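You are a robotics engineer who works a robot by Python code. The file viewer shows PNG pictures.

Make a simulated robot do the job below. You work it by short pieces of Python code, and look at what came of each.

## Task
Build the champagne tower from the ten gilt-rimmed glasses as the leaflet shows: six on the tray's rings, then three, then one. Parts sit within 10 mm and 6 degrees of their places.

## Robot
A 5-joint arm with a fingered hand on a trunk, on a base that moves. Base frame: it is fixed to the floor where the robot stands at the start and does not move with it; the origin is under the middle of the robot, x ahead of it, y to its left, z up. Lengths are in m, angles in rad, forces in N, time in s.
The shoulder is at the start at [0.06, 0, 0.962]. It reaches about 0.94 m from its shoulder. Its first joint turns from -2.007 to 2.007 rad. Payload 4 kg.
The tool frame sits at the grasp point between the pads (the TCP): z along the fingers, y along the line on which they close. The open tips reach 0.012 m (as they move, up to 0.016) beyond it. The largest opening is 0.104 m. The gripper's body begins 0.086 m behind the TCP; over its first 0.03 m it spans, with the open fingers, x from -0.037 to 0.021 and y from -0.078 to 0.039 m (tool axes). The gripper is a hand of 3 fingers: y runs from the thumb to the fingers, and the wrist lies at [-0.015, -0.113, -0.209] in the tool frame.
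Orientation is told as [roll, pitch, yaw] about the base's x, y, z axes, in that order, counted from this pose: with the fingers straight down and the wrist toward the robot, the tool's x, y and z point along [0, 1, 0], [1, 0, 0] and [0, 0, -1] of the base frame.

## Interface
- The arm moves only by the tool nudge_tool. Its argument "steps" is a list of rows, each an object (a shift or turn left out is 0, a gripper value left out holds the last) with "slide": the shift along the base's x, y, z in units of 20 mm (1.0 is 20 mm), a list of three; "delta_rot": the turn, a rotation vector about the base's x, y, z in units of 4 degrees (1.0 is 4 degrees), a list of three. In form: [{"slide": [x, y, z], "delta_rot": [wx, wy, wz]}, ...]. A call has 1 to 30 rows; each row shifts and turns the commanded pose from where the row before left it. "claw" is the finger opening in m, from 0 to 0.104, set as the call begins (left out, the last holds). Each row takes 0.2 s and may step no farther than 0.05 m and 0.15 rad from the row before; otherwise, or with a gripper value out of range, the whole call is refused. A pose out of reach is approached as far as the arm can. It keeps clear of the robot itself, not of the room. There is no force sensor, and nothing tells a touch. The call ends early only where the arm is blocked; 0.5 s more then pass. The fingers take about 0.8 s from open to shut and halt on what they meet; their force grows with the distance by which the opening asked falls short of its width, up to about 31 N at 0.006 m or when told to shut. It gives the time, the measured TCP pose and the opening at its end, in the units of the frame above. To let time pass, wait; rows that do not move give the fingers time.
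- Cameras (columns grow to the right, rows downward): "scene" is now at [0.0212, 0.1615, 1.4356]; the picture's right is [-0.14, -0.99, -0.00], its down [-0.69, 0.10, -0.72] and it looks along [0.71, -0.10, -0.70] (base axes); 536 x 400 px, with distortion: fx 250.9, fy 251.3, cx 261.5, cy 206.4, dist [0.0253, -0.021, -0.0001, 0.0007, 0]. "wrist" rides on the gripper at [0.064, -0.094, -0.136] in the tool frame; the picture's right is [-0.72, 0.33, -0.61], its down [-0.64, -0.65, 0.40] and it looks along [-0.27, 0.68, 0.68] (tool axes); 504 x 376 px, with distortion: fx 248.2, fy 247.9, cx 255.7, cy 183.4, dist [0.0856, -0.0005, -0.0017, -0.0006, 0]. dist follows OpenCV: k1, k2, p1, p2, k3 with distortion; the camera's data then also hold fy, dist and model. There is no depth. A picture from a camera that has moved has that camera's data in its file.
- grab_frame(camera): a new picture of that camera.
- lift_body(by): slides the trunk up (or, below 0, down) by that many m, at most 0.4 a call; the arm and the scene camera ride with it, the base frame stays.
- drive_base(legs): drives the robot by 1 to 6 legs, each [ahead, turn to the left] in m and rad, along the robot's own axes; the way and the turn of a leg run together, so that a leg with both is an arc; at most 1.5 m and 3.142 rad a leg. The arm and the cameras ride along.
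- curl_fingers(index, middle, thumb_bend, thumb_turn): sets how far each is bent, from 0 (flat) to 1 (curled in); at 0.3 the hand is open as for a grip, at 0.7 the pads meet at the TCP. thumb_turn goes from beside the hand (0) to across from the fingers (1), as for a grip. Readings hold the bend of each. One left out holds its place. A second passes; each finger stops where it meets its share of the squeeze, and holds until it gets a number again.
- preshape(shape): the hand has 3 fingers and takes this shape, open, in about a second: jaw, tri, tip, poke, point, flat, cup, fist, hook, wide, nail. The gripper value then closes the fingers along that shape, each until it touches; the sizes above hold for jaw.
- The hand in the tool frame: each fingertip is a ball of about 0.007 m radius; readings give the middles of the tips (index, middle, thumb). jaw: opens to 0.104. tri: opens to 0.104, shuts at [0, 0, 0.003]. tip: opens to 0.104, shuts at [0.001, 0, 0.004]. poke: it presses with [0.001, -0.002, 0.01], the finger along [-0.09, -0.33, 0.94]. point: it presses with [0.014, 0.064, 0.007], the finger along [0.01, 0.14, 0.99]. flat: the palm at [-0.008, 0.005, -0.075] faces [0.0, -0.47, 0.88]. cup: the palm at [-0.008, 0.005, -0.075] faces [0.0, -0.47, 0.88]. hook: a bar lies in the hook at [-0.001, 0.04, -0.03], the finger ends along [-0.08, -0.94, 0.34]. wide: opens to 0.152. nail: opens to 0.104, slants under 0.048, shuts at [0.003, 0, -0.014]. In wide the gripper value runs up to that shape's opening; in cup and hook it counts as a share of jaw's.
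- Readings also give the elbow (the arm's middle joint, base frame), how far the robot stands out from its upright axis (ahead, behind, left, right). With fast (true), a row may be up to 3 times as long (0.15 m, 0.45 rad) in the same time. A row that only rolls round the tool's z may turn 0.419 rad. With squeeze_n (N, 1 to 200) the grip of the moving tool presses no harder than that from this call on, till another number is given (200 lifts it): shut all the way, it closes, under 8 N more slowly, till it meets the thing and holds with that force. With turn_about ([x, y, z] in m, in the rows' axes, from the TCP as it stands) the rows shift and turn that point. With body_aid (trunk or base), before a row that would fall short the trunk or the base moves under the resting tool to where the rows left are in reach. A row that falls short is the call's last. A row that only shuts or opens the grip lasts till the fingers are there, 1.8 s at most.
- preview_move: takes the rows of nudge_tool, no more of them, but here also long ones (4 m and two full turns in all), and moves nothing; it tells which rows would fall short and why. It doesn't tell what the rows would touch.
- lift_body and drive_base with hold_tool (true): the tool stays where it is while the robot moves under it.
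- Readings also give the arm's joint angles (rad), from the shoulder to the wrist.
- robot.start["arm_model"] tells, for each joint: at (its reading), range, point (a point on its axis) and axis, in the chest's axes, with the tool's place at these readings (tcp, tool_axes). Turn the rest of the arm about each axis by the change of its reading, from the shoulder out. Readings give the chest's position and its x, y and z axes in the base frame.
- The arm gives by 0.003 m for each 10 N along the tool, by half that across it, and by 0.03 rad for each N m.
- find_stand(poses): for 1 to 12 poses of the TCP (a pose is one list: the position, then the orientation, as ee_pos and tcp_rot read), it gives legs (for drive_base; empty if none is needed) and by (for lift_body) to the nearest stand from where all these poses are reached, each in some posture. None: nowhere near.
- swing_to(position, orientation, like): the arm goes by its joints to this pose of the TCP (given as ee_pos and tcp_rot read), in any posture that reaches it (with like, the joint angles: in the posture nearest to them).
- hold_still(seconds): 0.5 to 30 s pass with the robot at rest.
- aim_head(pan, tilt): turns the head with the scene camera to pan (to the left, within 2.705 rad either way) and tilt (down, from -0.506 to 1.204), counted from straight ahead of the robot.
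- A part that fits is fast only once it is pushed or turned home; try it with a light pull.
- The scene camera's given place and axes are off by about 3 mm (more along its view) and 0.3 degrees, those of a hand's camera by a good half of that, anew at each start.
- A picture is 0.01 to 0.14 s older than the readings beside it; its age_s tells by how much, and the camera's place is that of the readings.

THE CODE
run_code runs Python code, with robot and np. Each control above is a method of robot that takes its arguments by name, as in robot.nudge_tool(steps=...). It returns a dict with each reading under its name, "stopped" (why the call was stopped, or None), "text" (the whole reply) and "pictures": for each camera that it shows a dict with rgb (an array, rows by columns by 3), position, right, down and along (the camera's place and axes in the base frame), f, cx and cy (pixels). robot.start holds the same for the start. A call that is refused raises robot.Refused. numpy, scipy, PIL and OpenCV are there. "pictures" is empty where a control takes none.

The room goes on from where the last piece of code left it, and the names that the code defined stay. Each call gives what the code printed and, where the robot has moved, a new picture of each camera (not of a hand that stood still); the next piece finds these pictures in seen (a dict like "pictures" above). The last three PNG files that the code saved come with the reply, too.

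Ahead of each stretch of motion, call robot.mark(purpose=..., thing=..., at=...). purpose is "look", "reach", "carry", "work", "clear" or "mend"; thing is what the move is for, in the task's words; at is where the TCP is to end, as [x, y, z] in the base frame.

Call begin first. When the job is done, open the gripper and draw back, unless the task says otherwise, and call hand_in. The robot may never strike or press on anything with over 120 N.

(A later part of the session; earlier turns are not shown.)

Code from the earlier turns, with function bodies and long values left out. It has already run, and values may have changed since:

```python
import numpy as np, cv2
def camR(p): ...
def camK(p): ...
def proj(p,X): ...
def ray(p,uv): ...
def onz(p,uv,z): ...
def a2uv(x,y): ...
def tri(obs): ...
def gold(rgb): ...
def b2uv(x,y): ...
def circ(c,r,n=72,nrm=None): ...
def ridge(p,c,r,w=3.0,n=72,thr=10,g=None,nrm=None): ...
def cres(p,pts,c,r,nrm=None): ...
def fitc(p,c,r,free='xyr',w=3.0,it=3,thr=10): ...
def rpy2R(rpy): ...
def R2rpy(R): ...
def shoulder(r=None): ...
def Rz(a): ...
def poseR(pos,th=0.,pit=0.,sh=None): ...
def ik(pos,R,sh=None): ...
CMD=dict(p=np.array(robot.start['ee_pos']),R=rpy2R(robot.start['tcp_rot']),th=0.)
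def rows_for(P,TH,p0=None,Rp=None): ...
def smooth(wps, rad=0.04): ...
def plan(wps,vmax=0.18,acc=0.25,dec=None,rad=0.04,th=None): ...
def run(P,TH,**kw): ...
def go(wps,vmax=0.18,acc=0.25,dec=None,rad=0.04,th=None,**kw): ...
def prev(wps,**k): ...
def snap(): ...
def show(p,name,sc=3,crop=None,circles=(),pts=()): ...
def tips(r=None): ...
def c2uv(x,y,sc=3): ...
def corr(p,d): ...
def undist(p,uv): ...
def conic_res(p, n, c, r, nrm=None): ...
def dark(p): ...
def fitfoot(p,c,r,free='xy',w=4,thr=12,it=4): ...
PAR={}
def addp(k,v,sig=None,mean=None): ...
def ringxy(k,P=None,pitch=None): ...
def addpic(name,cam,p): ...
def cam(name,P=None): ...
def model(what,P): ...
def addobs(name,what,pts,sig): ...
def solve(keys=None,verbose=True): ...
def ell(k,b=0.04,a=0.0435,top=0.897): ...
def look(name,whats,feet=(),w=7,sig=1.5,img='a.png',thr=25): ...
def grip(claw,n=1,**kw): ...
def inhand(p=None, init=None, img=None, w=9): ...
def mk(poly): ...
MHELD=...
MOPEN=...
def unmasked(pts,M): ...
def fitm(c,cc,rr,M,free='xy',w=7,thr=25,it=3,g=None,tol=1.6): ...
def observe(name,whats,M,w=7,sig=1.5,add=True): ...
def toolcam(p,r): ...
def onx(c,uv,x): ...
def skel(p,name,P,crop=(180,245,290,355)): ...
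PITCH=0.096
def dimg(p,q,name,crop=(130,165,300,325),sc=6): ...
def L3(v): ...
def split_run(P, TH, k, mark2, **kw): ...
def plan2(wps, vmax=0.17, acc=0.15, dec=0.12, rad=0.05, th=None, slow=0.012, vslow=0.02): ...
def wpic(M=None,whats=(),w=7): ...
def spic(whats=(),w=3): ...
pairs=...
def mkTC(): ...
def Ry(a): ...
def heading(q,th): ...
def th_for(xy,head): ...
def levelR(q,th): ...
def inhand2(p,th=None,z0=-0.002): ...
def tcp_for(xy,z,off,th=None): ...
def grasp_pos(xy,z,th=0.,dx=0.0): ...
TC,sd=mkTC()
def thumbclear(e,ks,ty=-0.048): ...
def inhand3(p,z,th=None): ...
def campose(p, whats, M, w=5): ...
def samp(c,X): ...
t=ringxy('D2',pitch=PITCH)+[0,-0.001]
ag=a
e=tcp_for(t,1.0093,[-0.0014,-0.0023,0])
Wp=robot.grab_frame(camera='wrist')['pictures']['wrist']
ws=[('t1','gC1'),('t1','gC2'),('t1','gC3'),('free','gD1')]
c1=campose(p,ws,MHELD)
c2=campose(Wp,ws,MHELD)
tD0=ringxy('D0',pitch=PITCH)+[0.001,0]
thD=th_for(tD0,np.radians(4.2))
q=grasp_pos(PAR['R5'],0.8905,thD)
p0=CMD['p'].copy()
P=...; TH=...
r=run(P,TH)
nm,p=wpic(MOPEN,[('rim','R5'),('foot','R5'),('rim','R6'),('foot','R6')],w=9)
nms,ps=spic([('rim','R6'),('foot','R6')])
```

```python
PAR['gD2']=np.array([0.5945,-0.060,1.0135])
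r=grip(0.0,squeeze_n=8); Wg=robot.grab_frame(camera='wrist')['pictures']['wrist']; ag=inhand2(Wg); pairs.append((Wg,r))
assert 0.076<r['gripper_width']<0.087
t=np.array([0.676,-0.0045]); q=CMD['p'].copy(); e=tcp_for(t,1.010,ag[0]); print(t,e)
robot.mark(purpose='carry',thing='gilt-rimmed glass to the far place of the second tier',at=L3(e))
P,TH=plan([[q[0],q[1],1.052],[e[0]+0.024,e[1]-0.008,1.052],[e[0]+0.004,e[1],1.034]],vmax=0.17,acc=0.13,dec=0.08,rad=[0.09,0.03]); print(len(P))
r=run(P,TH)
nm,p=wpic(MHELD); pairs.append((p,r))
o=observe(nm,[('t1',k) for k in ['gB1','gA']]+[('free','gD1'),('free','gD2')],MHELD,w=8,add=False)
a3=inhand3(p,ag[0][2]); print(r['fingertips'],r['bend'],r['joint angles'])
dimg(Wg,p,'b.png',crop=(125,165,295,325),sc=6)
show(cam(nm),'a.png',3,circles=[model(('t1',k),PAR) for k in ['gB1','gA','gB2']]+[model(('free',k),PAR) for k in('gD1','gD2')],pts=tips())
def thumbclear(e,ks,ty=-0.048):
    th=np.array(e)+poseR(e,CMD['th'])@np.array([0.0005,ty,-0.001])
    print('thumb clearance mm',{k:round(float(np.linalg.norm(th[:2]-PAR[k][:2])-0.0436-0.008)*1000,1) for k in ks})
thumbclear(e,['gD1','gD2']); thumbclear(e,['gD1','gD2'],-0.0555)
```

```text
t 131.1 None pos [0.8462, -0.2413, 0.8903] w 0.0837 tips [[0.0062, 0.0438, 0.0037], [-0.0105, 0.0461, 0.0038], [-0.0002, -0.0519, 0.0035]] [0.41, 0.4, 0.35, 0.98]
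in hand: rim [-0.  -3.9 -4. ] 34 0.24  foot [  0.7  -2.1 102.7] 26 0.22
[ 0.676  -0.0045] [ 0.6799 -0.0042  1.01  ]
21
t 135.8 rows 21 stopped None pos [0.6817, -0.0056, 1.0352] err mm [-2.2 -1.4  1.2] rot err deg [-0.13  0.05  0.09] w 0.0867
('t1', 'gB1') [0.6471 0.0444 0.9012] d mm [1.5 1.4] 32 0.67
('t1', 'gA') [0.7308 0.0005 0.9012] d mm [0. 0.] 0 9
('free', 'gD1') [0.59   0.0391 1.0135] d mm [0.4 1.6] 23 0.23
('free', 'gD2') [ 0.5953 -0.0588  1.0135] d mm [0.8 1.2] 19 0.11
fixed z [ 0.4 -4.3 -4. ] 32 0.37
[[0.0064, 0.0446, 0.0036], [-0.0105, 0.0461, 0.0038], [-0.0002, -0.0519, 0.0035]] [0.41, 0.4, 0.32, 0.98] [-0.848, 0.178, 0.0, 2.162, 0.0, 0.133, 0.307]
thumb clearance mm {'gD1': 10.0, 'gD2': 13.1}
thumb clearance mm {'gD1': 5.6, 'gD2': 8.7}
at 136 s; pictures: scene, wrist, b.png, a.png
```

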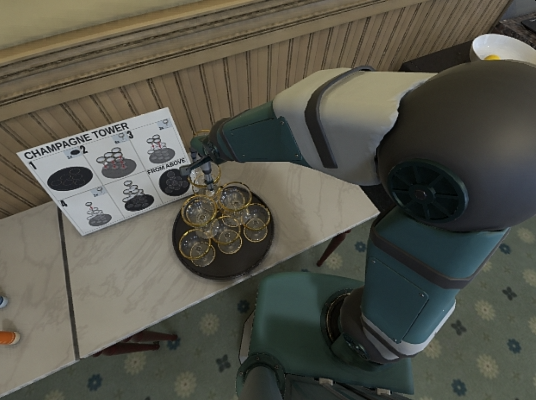

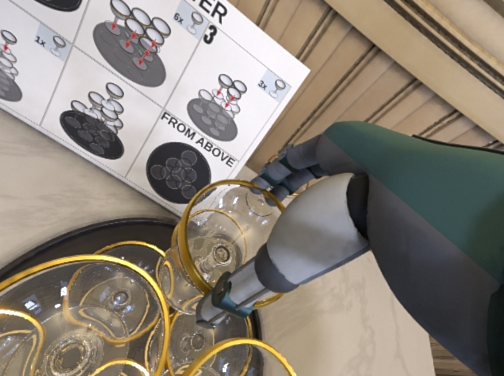

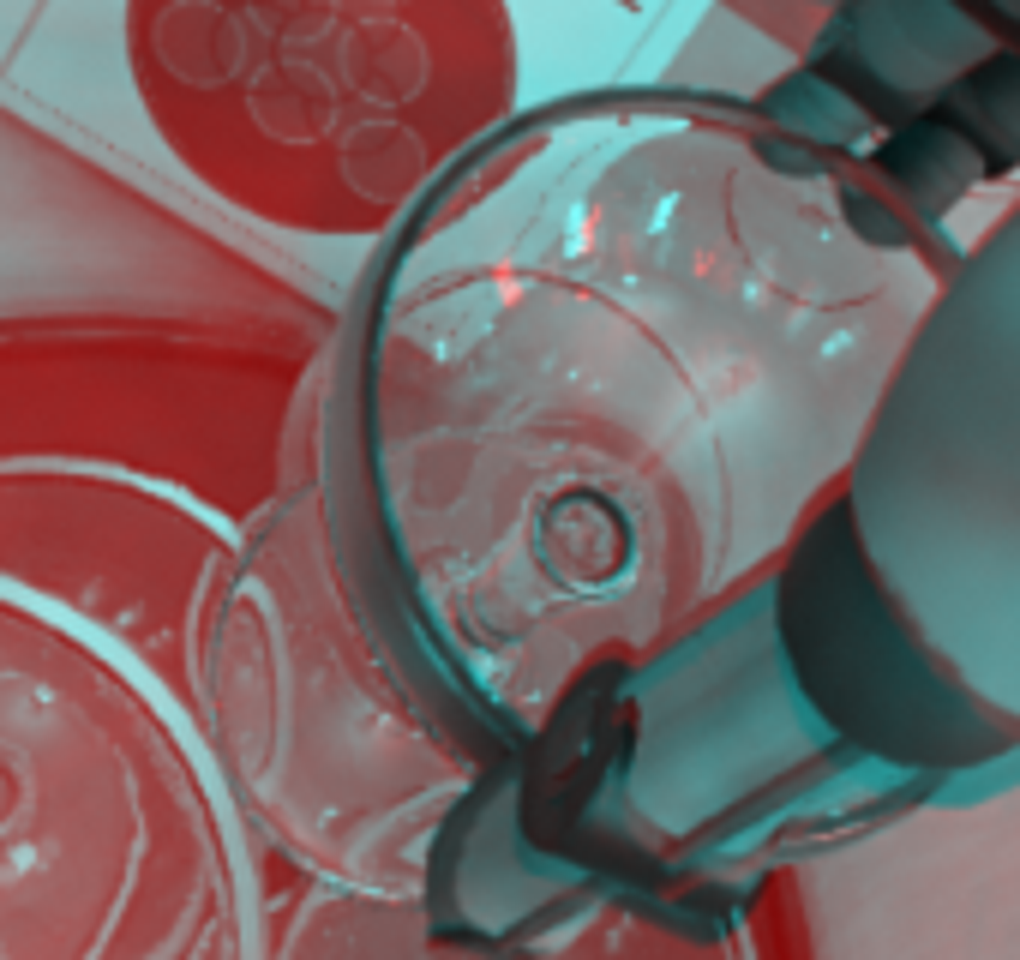

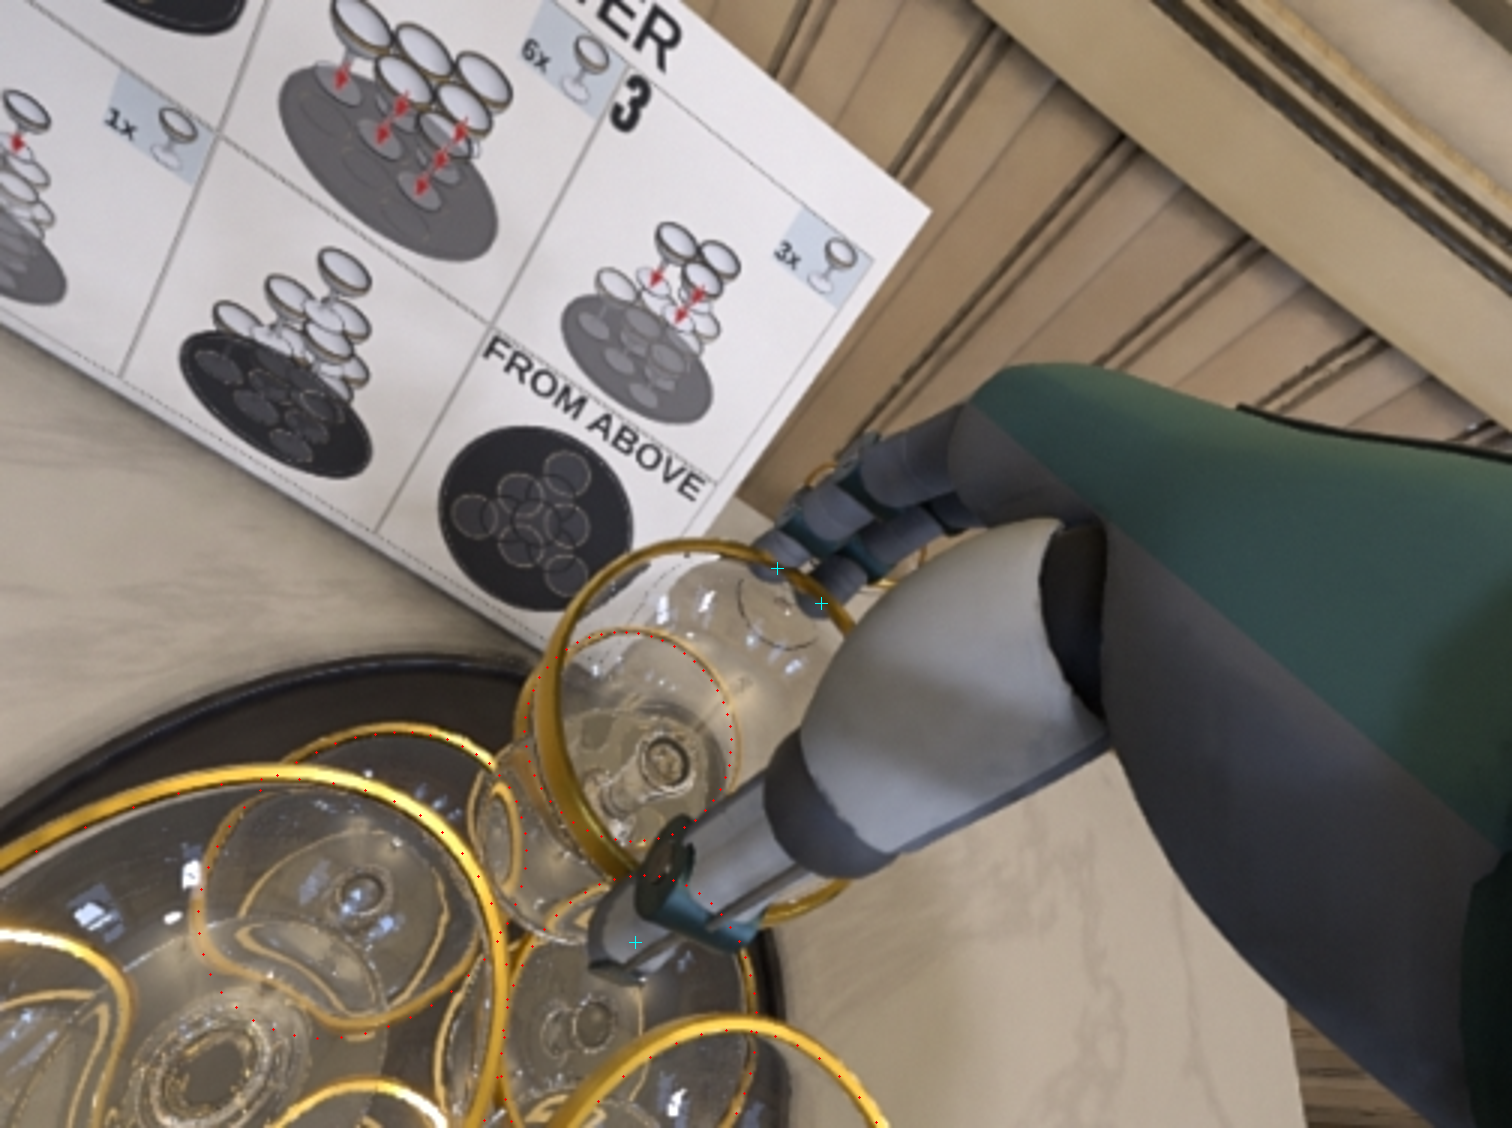

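```python
ws=[('t1','gB1'),('free','gD1'),('free','gD2')]
c1=campose(p,ws,MHELD)
tcp_true=c1-poseR(CMD['p'],CMD['th'])@TC['position']; print('tcp by camera',tcp_true,'cmd',CMD['p'])
e=tcp_for(t,1.0098,[0.0003,-0.003,0]); e[:2]+=[0.0007,0.0003]; print(e); thumbclear(e,['gD1','gD2'],-0.052); thumbclear(e,['gD1','gD2'],-0.057)
r=run(*plan2([[e[0]+0.001,e[1],1.019],e],vmax=0.035,acc=0.08,rad=0.008,slow=0.009,vslow=0.012))
Wp=robot.grab_frame(camera='wrist')['pictures']['wrist']; inhand3(Wp,-0.003); print(r['fingertips'],r['bend'])
c2=campose(Wp,ws,MHELD); print('moved mm',(c2-c1)*1000,'tcp',c2-poseR(CMD['p'],CMD['th'])@TC['position'])
dimg(p,Wp,'b.png',crop=(125,165,295,335),sc=6); show(Wp,'a.png',3)
```

```text
camera at [0.5868 0.0261 1.1815] shift mm [-0.3 -1.3  0.4] 3
tcp by camera [ 0.683  -0.0052  1.0354] cmd [ 0.6839 -0.0042  1.034 ]
[ 0.6797 -0.0043  1.0098]
thumb clearance mm {'gD1': 7.5, 'gD2': 10.5}
thumb clearance mm {'gD1': 4.7, 'gD2': 7.7}
t 137.8 rows 8 stopped None pos [0.6791, -0.0046, 1.012] err mm [-0.6 -0.3  2.2] rot err deg [-0.13  0.05 -0.05] w 0.0845
fixed z [ 1. -3. -3.] 31 0.39
[[0.0064, 0.0446, 0.0036], [-0.0111, 0.0452, 0.0038], [0.0004, -0.0524, 0.0042]] [0.41, 0.41, 0.35, 0.98]
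camera at [0.5835 0.0261 1.157 ] shift mm [ 0.7 -0.4 -0.5] 3
moved mm [ -3.3183   0.0604 -24.5112] tcp [ 0.6798 -0.0049  1.0109]
at 138 s; pictures: scene, wrist, b.png, a.png
```

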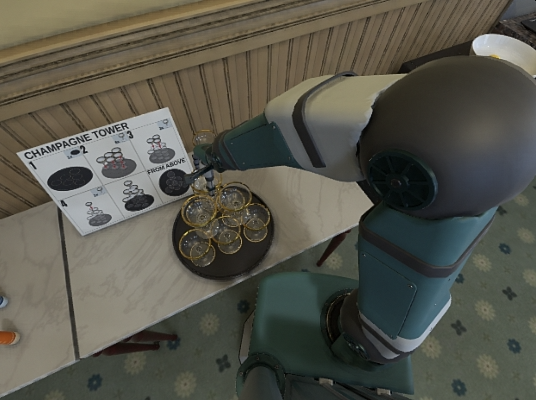

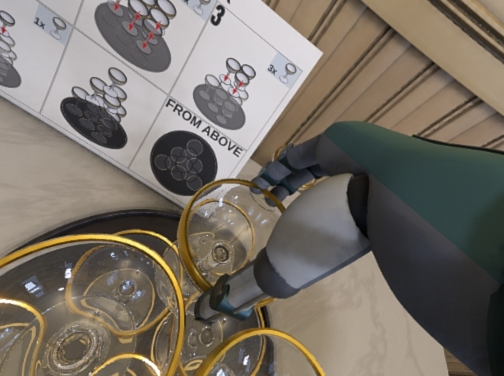

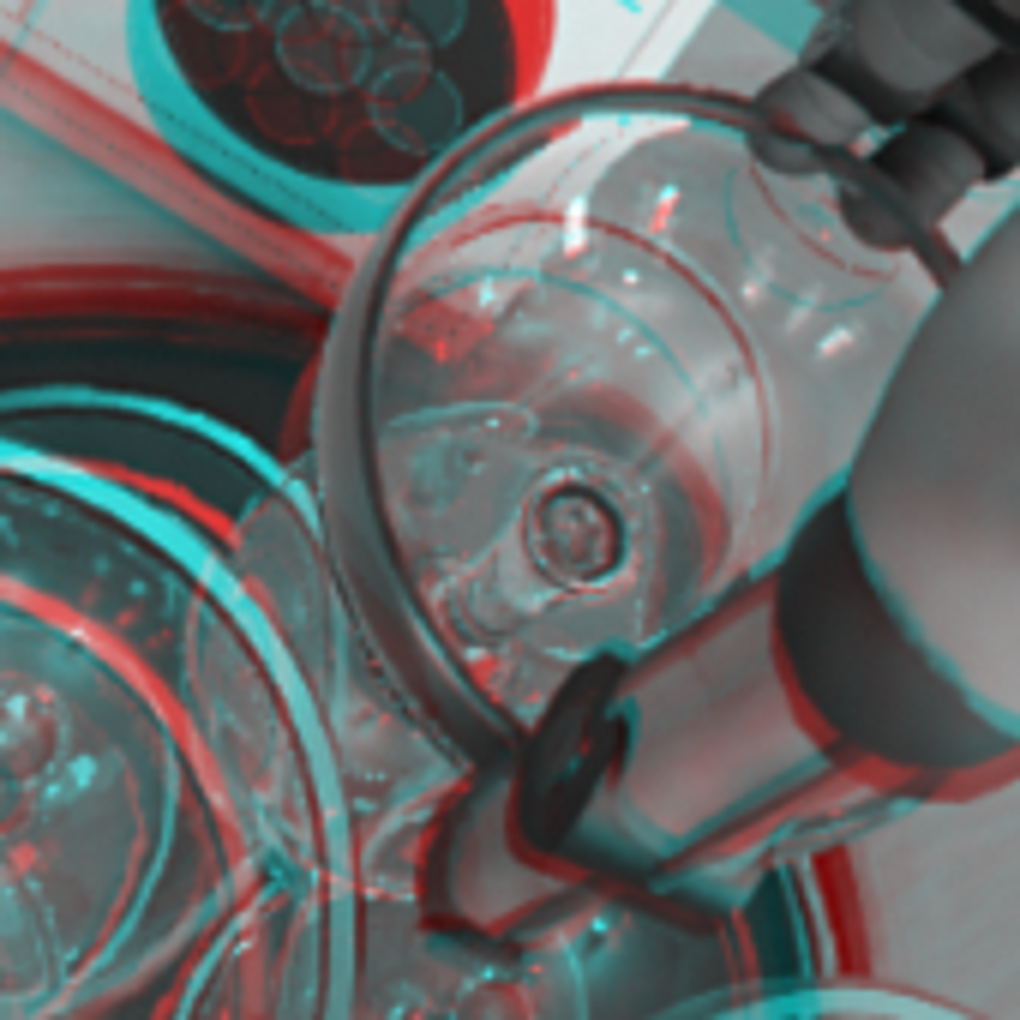

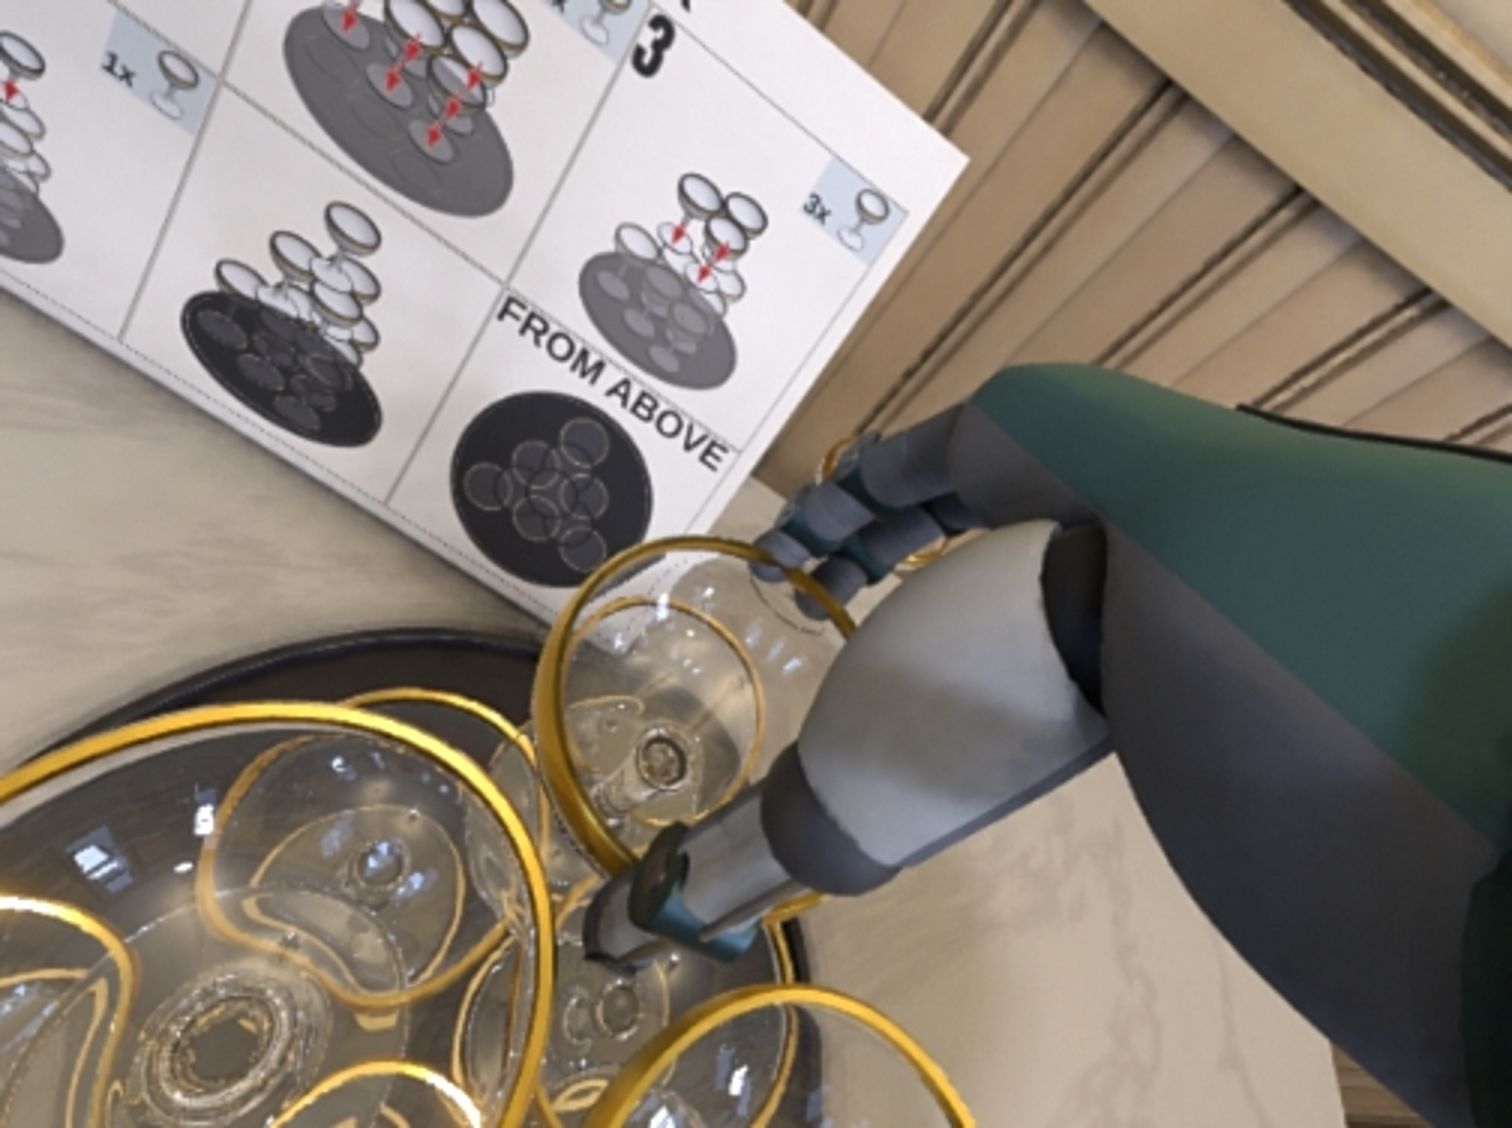

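```python
robot.mark(purpose='clear',thing='gilt-rimmed glass on the second tier, far place',at=L3(np.r_[CMD['p'][:2],1.05]))
r=grip(0.099)
nm,p=wpic(MOPEN); pairs.append((p,r)); inhand3(p,-0.0035); c3=campose(p,ws,MHELD)
addp('gD0',np.r_[t,1.0135]); o=observe(nm,[('free','gD0'),('free','gD1'),('free','gD2')],MOPEN,w=9,add=False); print(tips())
dimg(Wp,p,'b.png',crop=(60,165,330,376),sc=4)
```

```text
t 138.9 None pos [0.6802, -0.0061, 1.0111] w 0.0979 tips [[0.0061, 0.0536, 0.0051], [-0.0108, 0.0568, 0.0049], [-0.0002, -0.0574, 0.0019]] [0.33, 0.32, 0.16, 0.98]
fixed z [ 3.3 -2.7 -3.5] 33 0.35
camera at [0.5838 0.0262 1.1556] shift mm [-0.3 -0.3  0.5] 3
('free', 'gD0') [ 0.6764 -0.0021  1.0135] d mm [0.4 2.4] 33 0.37
('free', 'gD1') [0.5897 0.0379 1.0135] d mm [0.1 0.4] 30 0.4
('free', 'gD2') [ 0.5951 -0.06    1.0135] d mm [ 0.6 -0. ] 21 0.45
[[ 0.7332  0.0045  1.0071]
 [ 0.7375 -0.0119  1.0041]
 [ 0.6229 -0.0099  1.0094]]
at 139 s; pictures: scene, wrist, b.png
```

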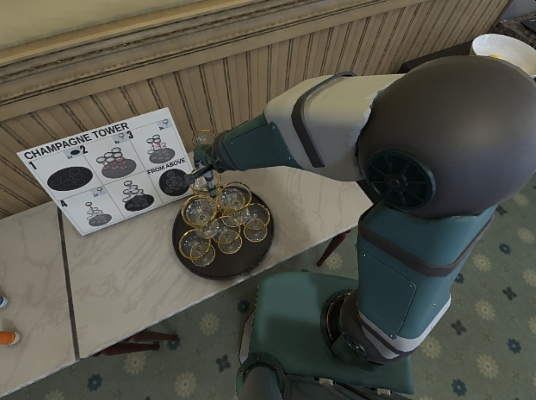

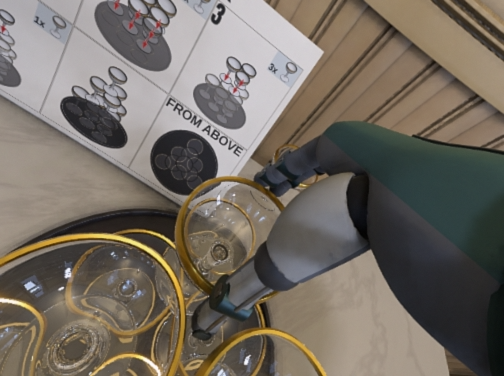

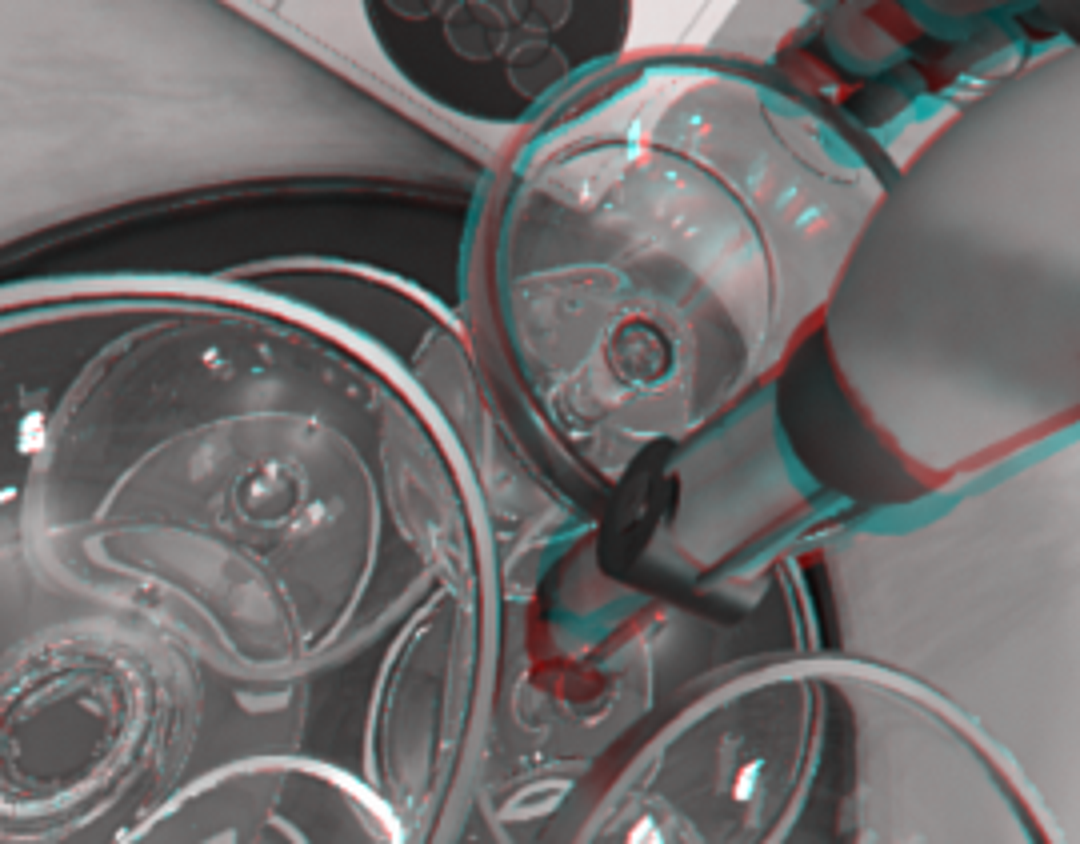

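```python
PAR['gD0']=np.array([0.6762,-0.0023,1.0135])
p0=CMD['p'].copy()
r=go([[p0[0],p0[1],1.05]],vmax=0.08,acc=0.1,dec=0.3)
nm,p=wpic(MOPEN); pairs.append((p,r)); o=observe(nm,[('free','gD0'),('free','gD1'),('free','gD2')],MOPEN,w=9,add=False)
q=grasp_pos(PAR['R6'],0.8905,0.); q[:2]-=0.0008*levelR(q,0.)[:2,1]
robot.mark(purpose='reach',thing='gilt-rimmed glass (the top one)',at=L3(q))
P,TH=plan([[0.72,-0.012,1.065],[0.83,-0.045,1.06],[q[0],q[1],0.97],q],vmax=0.17,acc=0.22,dec=0.08,rad=[0.03,0.05,0.04],th=0.); print(len(P)); print(P)
r=run(P,TH,claw=0.104)
nm,p=wpic(MOPEN,[('rim','R6'),('foot','R6')],w=9); a=inhand2(p); pairs.append((p,r))
print(r['fingertips'],r['bend'],r['joint angles'])
nms,ps=spic(); o=observe(nms,[('free','gD0'),('free','gD1'),('free','gD2')]+[('t1',k) for k in ['gC1','gC2','gC3']],None,w=2.5,add=False)
show(cam(nms),'a.png',8,crop=(155,150,295,290),circles=[model(('free',k),PAR) for k in('gD0','gD1','gD2')])
```

```text
t 140.6 rows 6 stopped None pos [0.6796, -0.0063, 1.0503] err mm [-0.1 -2.   0.3] rot err deg [-0.13  0.05 -0.05] w 0.0974
('free', 'gD0') [ 0.6765 -0.002   1.0135] d mm [0.3 0.3] 42 0.25
('free', 'gD1') [0.5892 0.0377 1.0135] d mm [-0.4  0.2] 31 0.34
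('free', 'gD2') [ 0.5946 -0.0599  1.0135] d mm [0.1 0.1] 18 0.13
18
[[ 0.6846 -0.0052  1.0518]
 [ 0.6972 -0.0077  1.0564]
 [ 0.7181 -0.0123  1.0617]
 [ 0.7474 -0.0202  1.0637]
 [ 0.7793 -0.0298  1.0623]
 [ 0.8111 -0.0384  1.0578]
 [ 0.8414 -0.0443  1.0454]
 [ 0.8678 -0.047   1.0264]
 [ 0.8901 -0.0482  1.0066]
 [ 0.9096 -0.0493  0.9883]
 [ 0.9227 -0.05    0.9688]
 [ 0.9293 -0.0503  0.9493]
 [ 0.9312 -0.0504  0.9319]
 [ 0.9312 -0.0504  0.9175]
 [ 0.9312 -0.0504  0.9062]
 [ 0.9312 -0.0504  0.8979]
 [ 0.9312 -0.0504  0.8927]
 [ 0.9312 -0.0504  0.8905]]
t 144.6 rows 18 stopped None pos [0.9306, -0.0509, 0.8895] err mm [-0.6 -0.5 -1. ] rot err deg [ 0.06  0.01 -0.05] w 0.0966
('rim', 'R6') [ 0.9331 -0.0515  0.8921] d mm [ 1.  -0.8] 27 0.29
('foot', 'R6') [ 0.933  -0.0516  0.7854] d mm [ 0.9 -0.8] 43 0.18
in hand: rim [ 0.1  0.3 -1.6] 27 0.28  foot [  0.2   0.5 105.1] 43 0.23
[[0.0057, 0.0572, 0.003], [-0.011, 0.0593, 0.0037], [-0.0009, -0.0585, 0.0013]] [0.31, 0.3, 0.35, 0.97] [-0.698, 1.014, 0.0, 1.187, 0.0, 0.297, 0.0]
('free', 'gD0') [ 0.6776 -0.0025  1.0135] d mm [ 1.4 -0.2] 60 0.11
('free', 'gD1') [0.5906 0.0376 1.0135] d mm [1.  0.1] 65 0.16
('free', 'gD2') [ 0.5954 -0.0601  1.0135] d mm [ 0.9 -0.1] 57 0.12
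('t1', 'gC1') [0.556  0.0844 0.9012] d mm [1.2 0.1] 61 0.1
('t1', 'gC2') [ 0.564  -0.0087  0.9012] d mm [0.8 0.5] 49 0.1
('t1', 'gC3') [ 0.5714 -0.1061  0.9012] d mm [0.9 0. ] 54 0.19
at 145 s; pictures: scene, wrist, a.png
```

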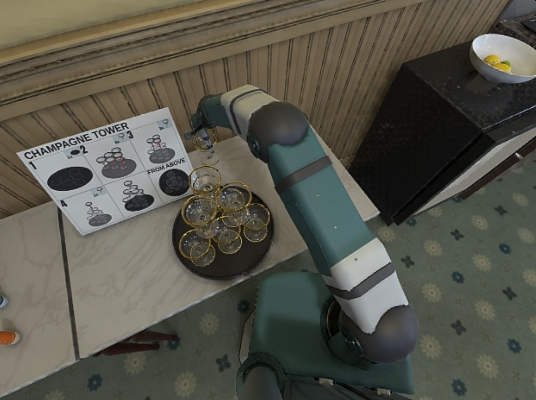

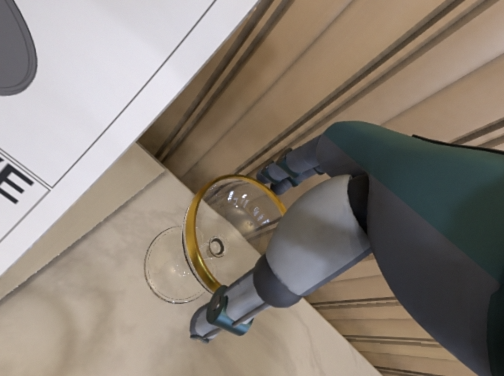

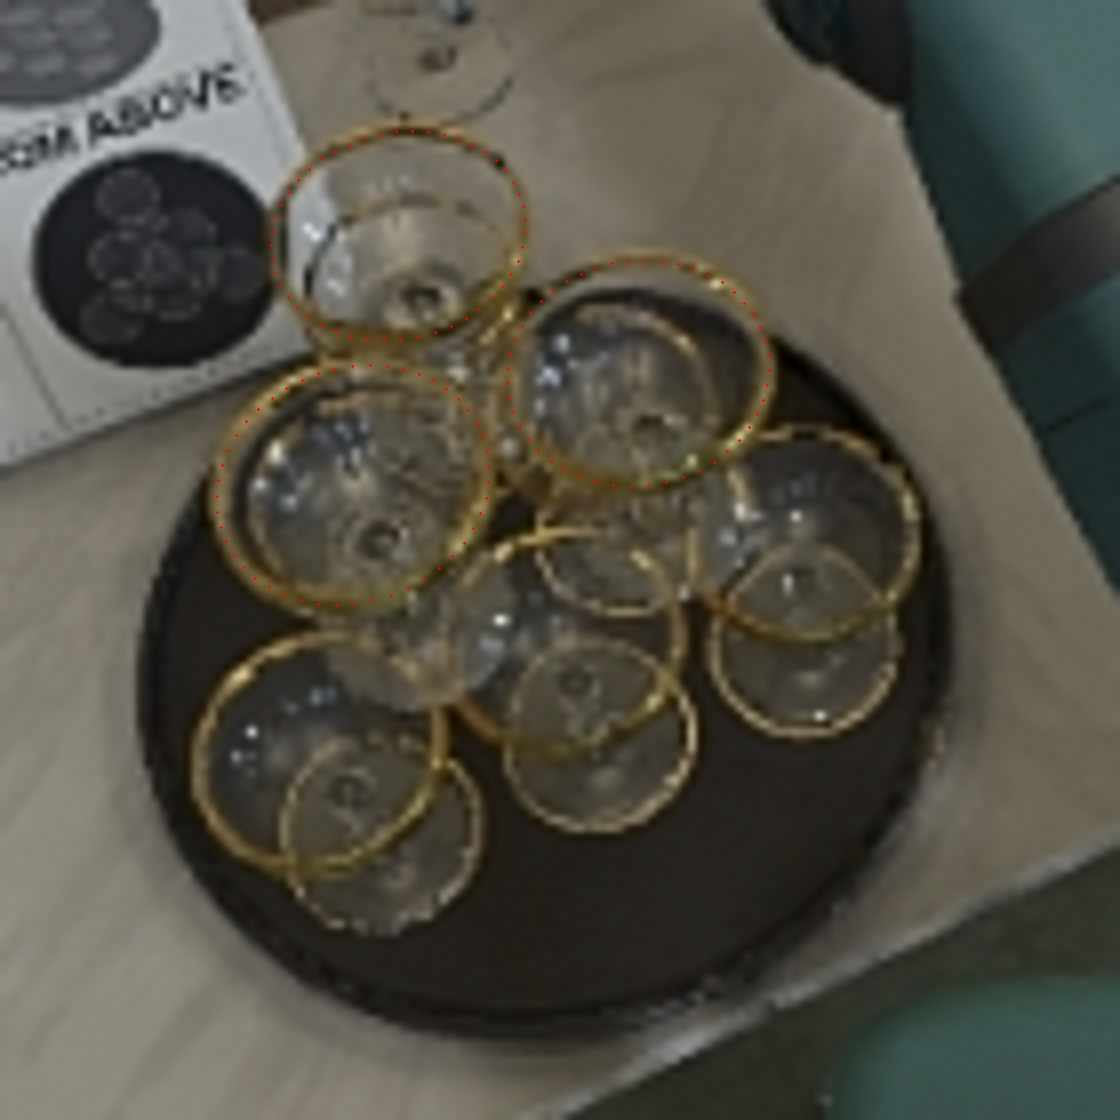

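```python
r=grip(0.0,squeeze_n=8); Wg=robot.grab_frame(camera='wrist')['pictures']['wrist']; ag=inhand2(Wg); pairs.append((Wg,r))
t=np.array([0.6199,-0.0078]); q=CMD['p'].copy(); e=tcp_for(t,1.123,ag[0]); print(t,e)
P,TH=plan([[q[0]-0.002,q[1]-0.002,0.97],[0.86,-0.052,1.165],[e[0],e[1],1.165],[e[0],e[1],1.138]],vmax=0.16,acc=0.12,dec=0.08,rad=[0.04,0.07,0.03]); print(len(P)); print(P)
rows,_,_=rows_for(P,TH); print(robot.preview_move(steps=rows)['text'])
```

```text
t 147.9 None pos [0.9308, -0.0509, 0.8896] w 0.0898 tips [[0.0062, 0.0553, 0.0037], [-0.0112, 0.0462, 0.0041], [-0.0001, -0.0526, 0.0031]] [0.32, 0.4, 0.35, 0.98]
in hand: rim [ 0.3 -1.7 -2.5] 25 0.34  foot [  0.3  -0.7 104.2] 41 0.21
[ 0.6199 -0.0078] [ 0.6216 -0.0075  1.123 ]
25
[[ 0.9311 -0.0505  0.8937]
 [ 0.9309 -0.0507  0.9015]
 [ 0.9306 -0.051   0.9138]
 [ 0.9302 -0.0514  0.9306]
 [ 0.9287 -0.0519  0.9521]
 [ 0.9244 -0.0522  0.9778]
 [ 0.9161 -0.0523  1.0069]
 [ 0.9057 -0.0523  1.0364]
 [ 0.8952 -0.0522  1.0658]
 [ 0.8847 -0.0521  1.0953]
 [ 0.8717 -0.0515  1.1236]
 [ 0.851  -0.0492  1.1467]
 [ 0.8235 -0.0449  1.1606]
 [ 0.7931 -0.0395  1.1649]
 [ 0.7624 -0.0338  1.165 ]
 [ 0.7332 -0.0283  1.165 ]
 [ 0.707  -0.0235  1.165 ]
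 [ 0.6838 -0.0191  1.165 ]
 [ 0.6636 -0.0154  1.165 ]
 [ 0.6464 -0.0121  1.1648]
 [ 0.6327 -0.0096  1.1612]
 [ 0.6247 -0.0081  1.1534]
 [ 0.6221 -0.0076  1.1456]
 [ 0.6216 -0.0075  1.1403]
 [ 0.6216 -0.0075  1.138 ]]
every row is in reach
fingertips at the last pose, as now bent (base frame): [[0.67, 0.018, 1.135], [0.668, -0.001, 1.135], [0.572, -0.027, 1.136]]
at 148 s; pictures: scene, wrist
```

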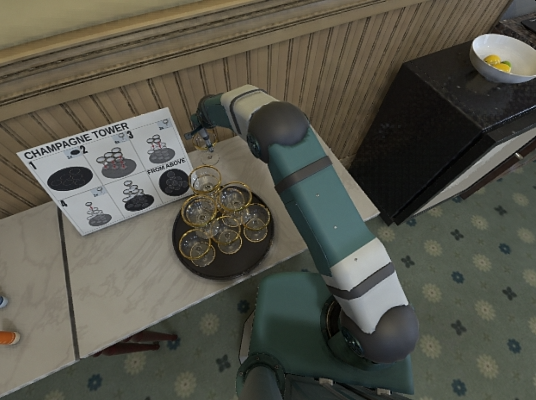

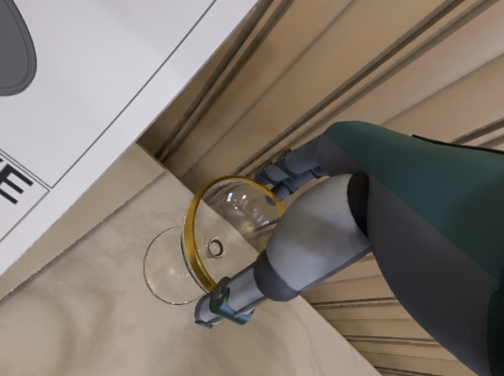

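```python
Wn=robot.grab_frame(camera='wrist')['pictures']['wrist']
c=dict(TC); c['rgb']=Wn['rgb']
show(c,'a.png',8,crop=(170,140,330,335),pts=r['fingertips'])
dimg(p,Wn,'b.png',crop=(125,140,330,345),sc=5)
pv=robot.preview_move(steps=[{'slide':[0,0,0]}]); print(pv['text'],pv.keys())
```

```text
every row is in reach
fingertips at the last pose, as now bent (base frame): [[0.984, -0.036, 0.887], [0.978, -0.054, 0.887], [0.879, -0.059, 0.888]] dict_keys(['stopped', 'text', 'every row is in reach', 'fingertips at the last pose, as now bent (base frame)', 'pictures'])
at 148 s; pictures: scene, wrist, a.png, b.png
```

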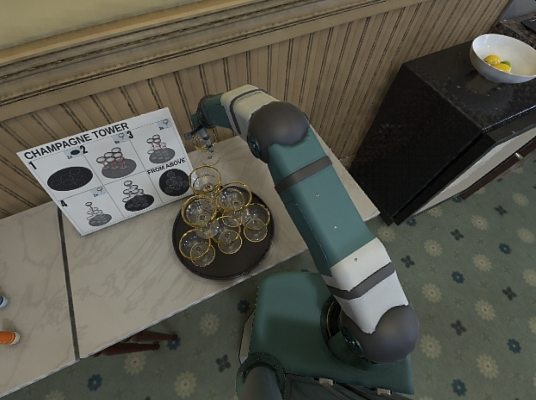

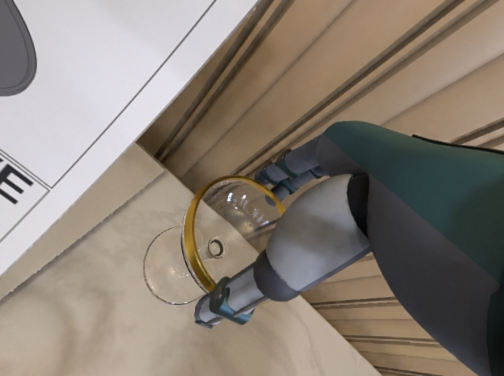

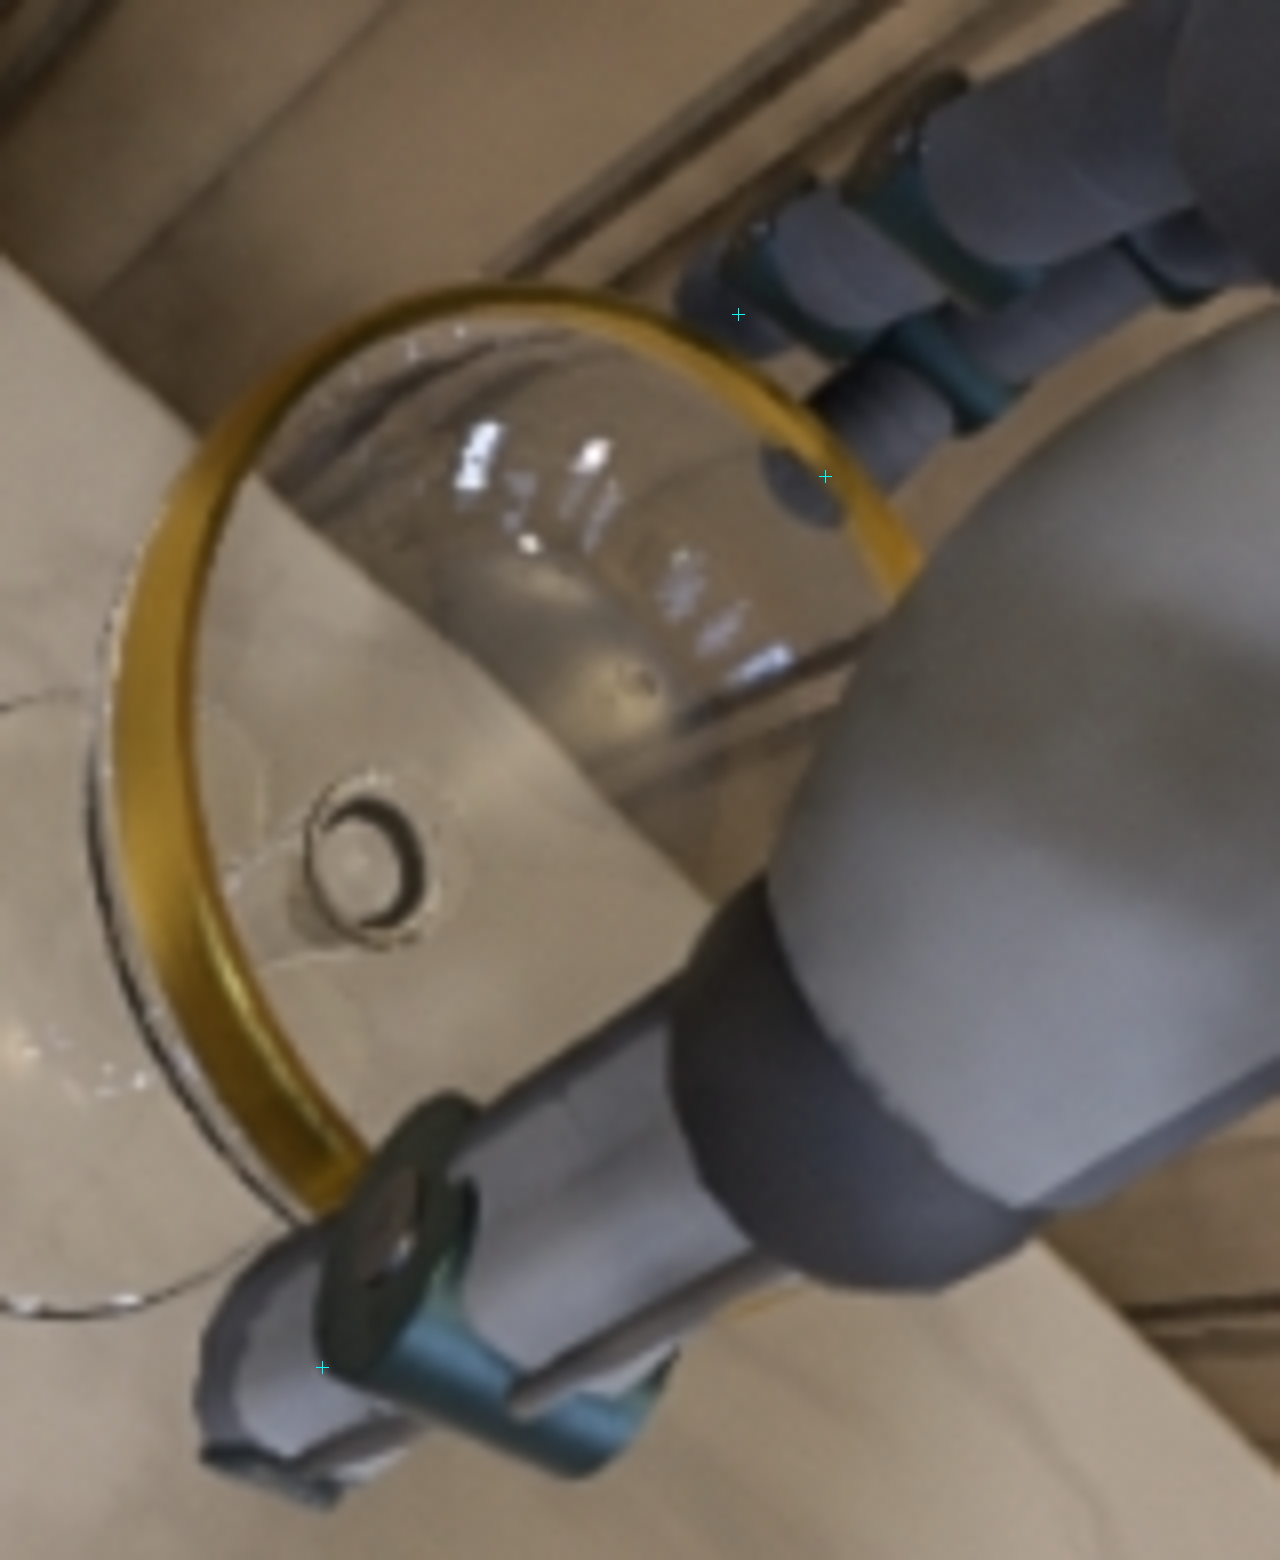

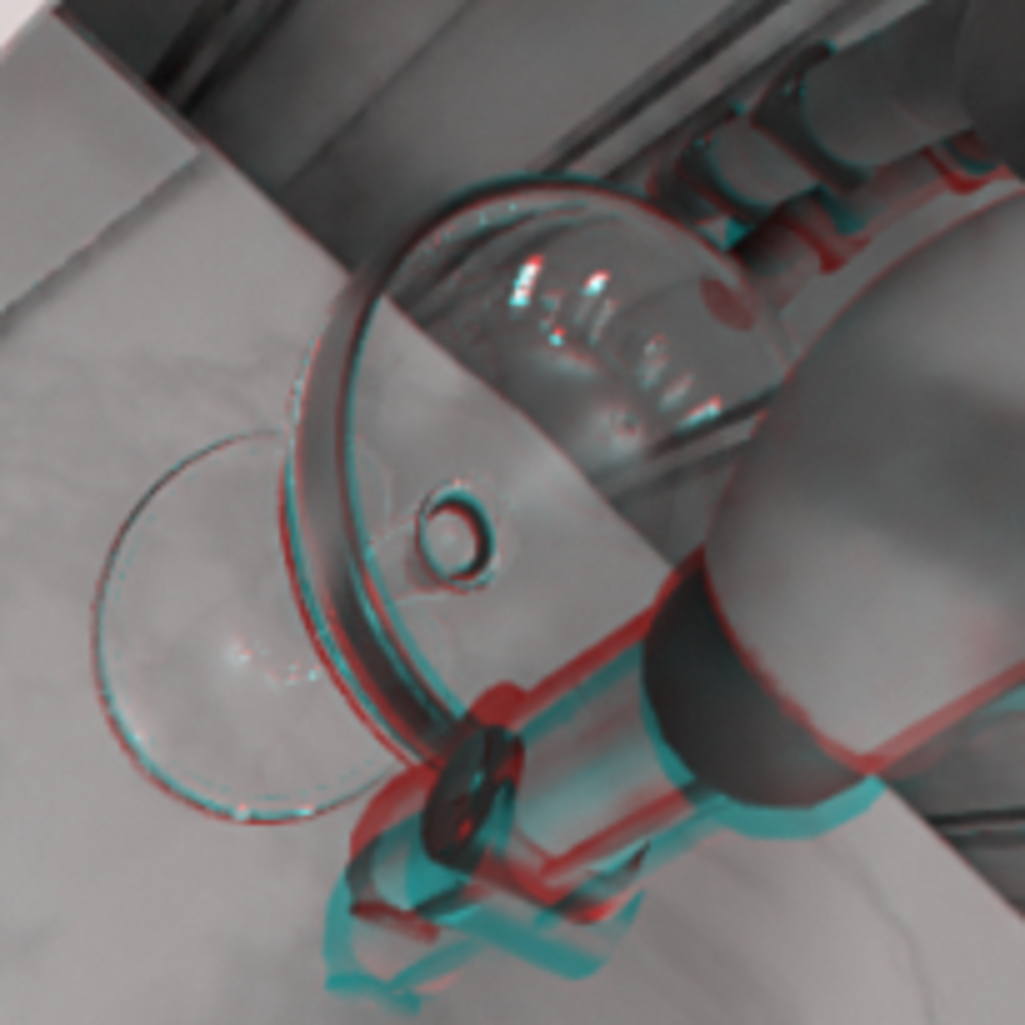

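```python
robot.mark(purpose='mend',thing='grip on the top glass (index finger stopped short)',at=L3(CMD['p']))
r=grip(0.0,n=4,squeeze_n=12); Wg=robot.grab_frame(camera='wrist')['pictures']['wrist']; ag=inhand2(Wg)
dimg(Wn,Wg,'b.png',crop=(125,140,330,345),sc=5)
```

```text
t 148.8 None pos [0.9305, -0.0509, 0.8897] w 0.0888 tips [[0.0063, 0.0494, 0.0052], [-0.011, 0.0477, 0.0032], [0.0008, -0.0483, 0.0045]] [0.36, 0.39, 0.36, 0.98]
in hand: rim [ 0.6  1.4 -1.1] 24 0.42  foot [  0.6   1.4 105.6] 42 0.28
at 149 s; pictures: scene, wrist, b.png
```

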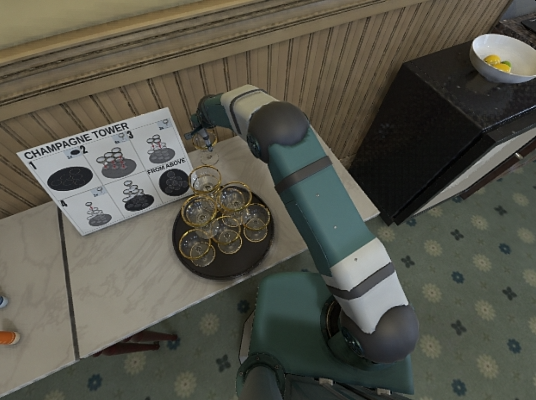

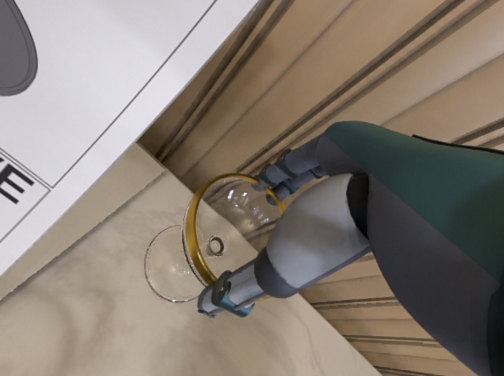

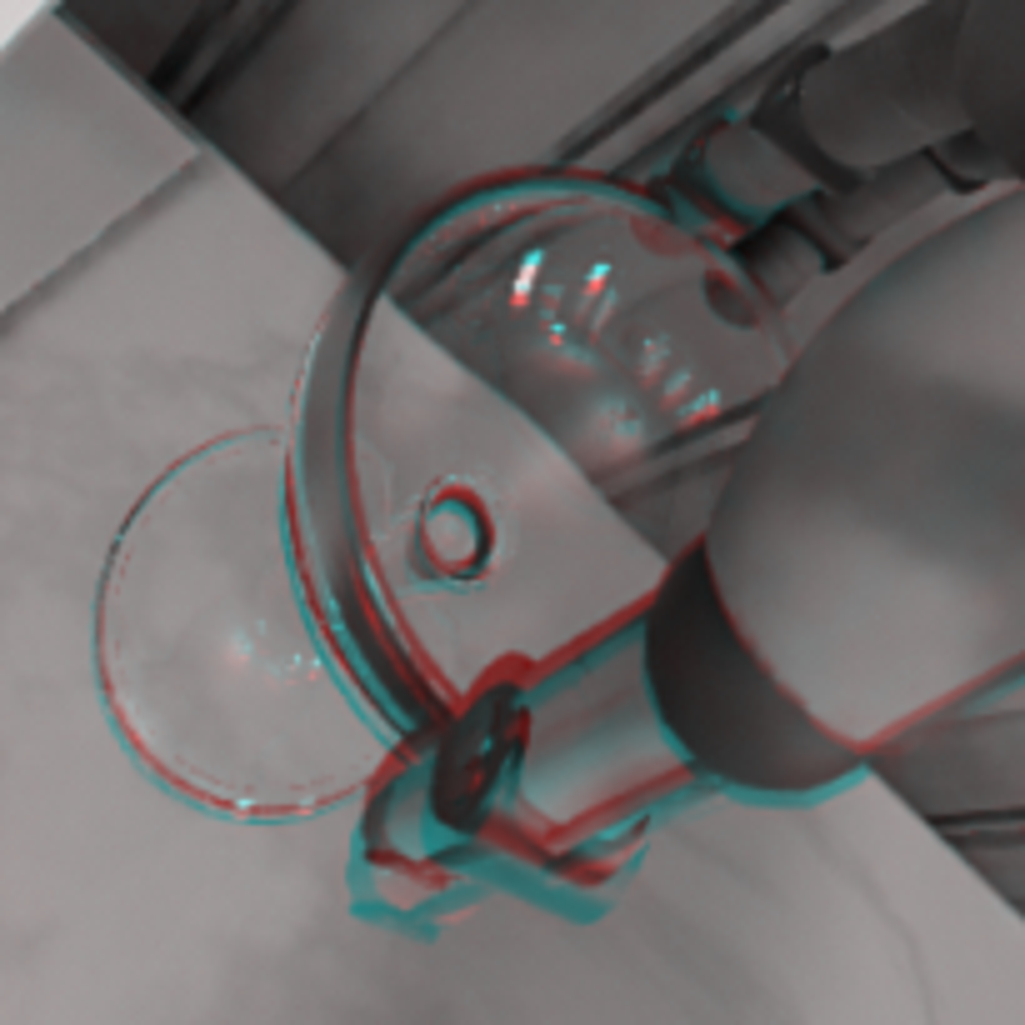

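```python
q=CMD['p'].copy(); e=tcp_for(t,1.123,ag[0])
robot.mark(purpose='carry',thing='gilt-rimmed glass to the top of the tower',at=L3(e))
r=go([q+[0,0,0.012]],vmax=0.03,acc=0.06,dec=0.1)
p=robot.grab_frame(camera='wrist')['pictures']['wrist']; a=inhand2(p); print(r['fingertips'],r['bend'])
dimg(Wg,p,'b.png',crop=(125,150,330,335),sc=5)
```

```text
t 150.1 rows 4 stopped None pos [0.9313, -0.0514, 0.9022] err mm [ 0.1 -1.  -0.3] rot err deg [ 0.06  0.01 -0.05] w 0.0891
in hand: rim [ 0.1  1.3 -1.2] 25 0.43  foot [  0.2   1.2 105.5] 39 0.21
[[0.0063, 0.0494, 0.0052], [-0.011, 0.0477, 0.0032], [-0.0006, -0.0485, 0.0044]] [0.36, 0.39, 0.36, 0.99]
at 150 s; pictures: scene, wrist, b.png
```

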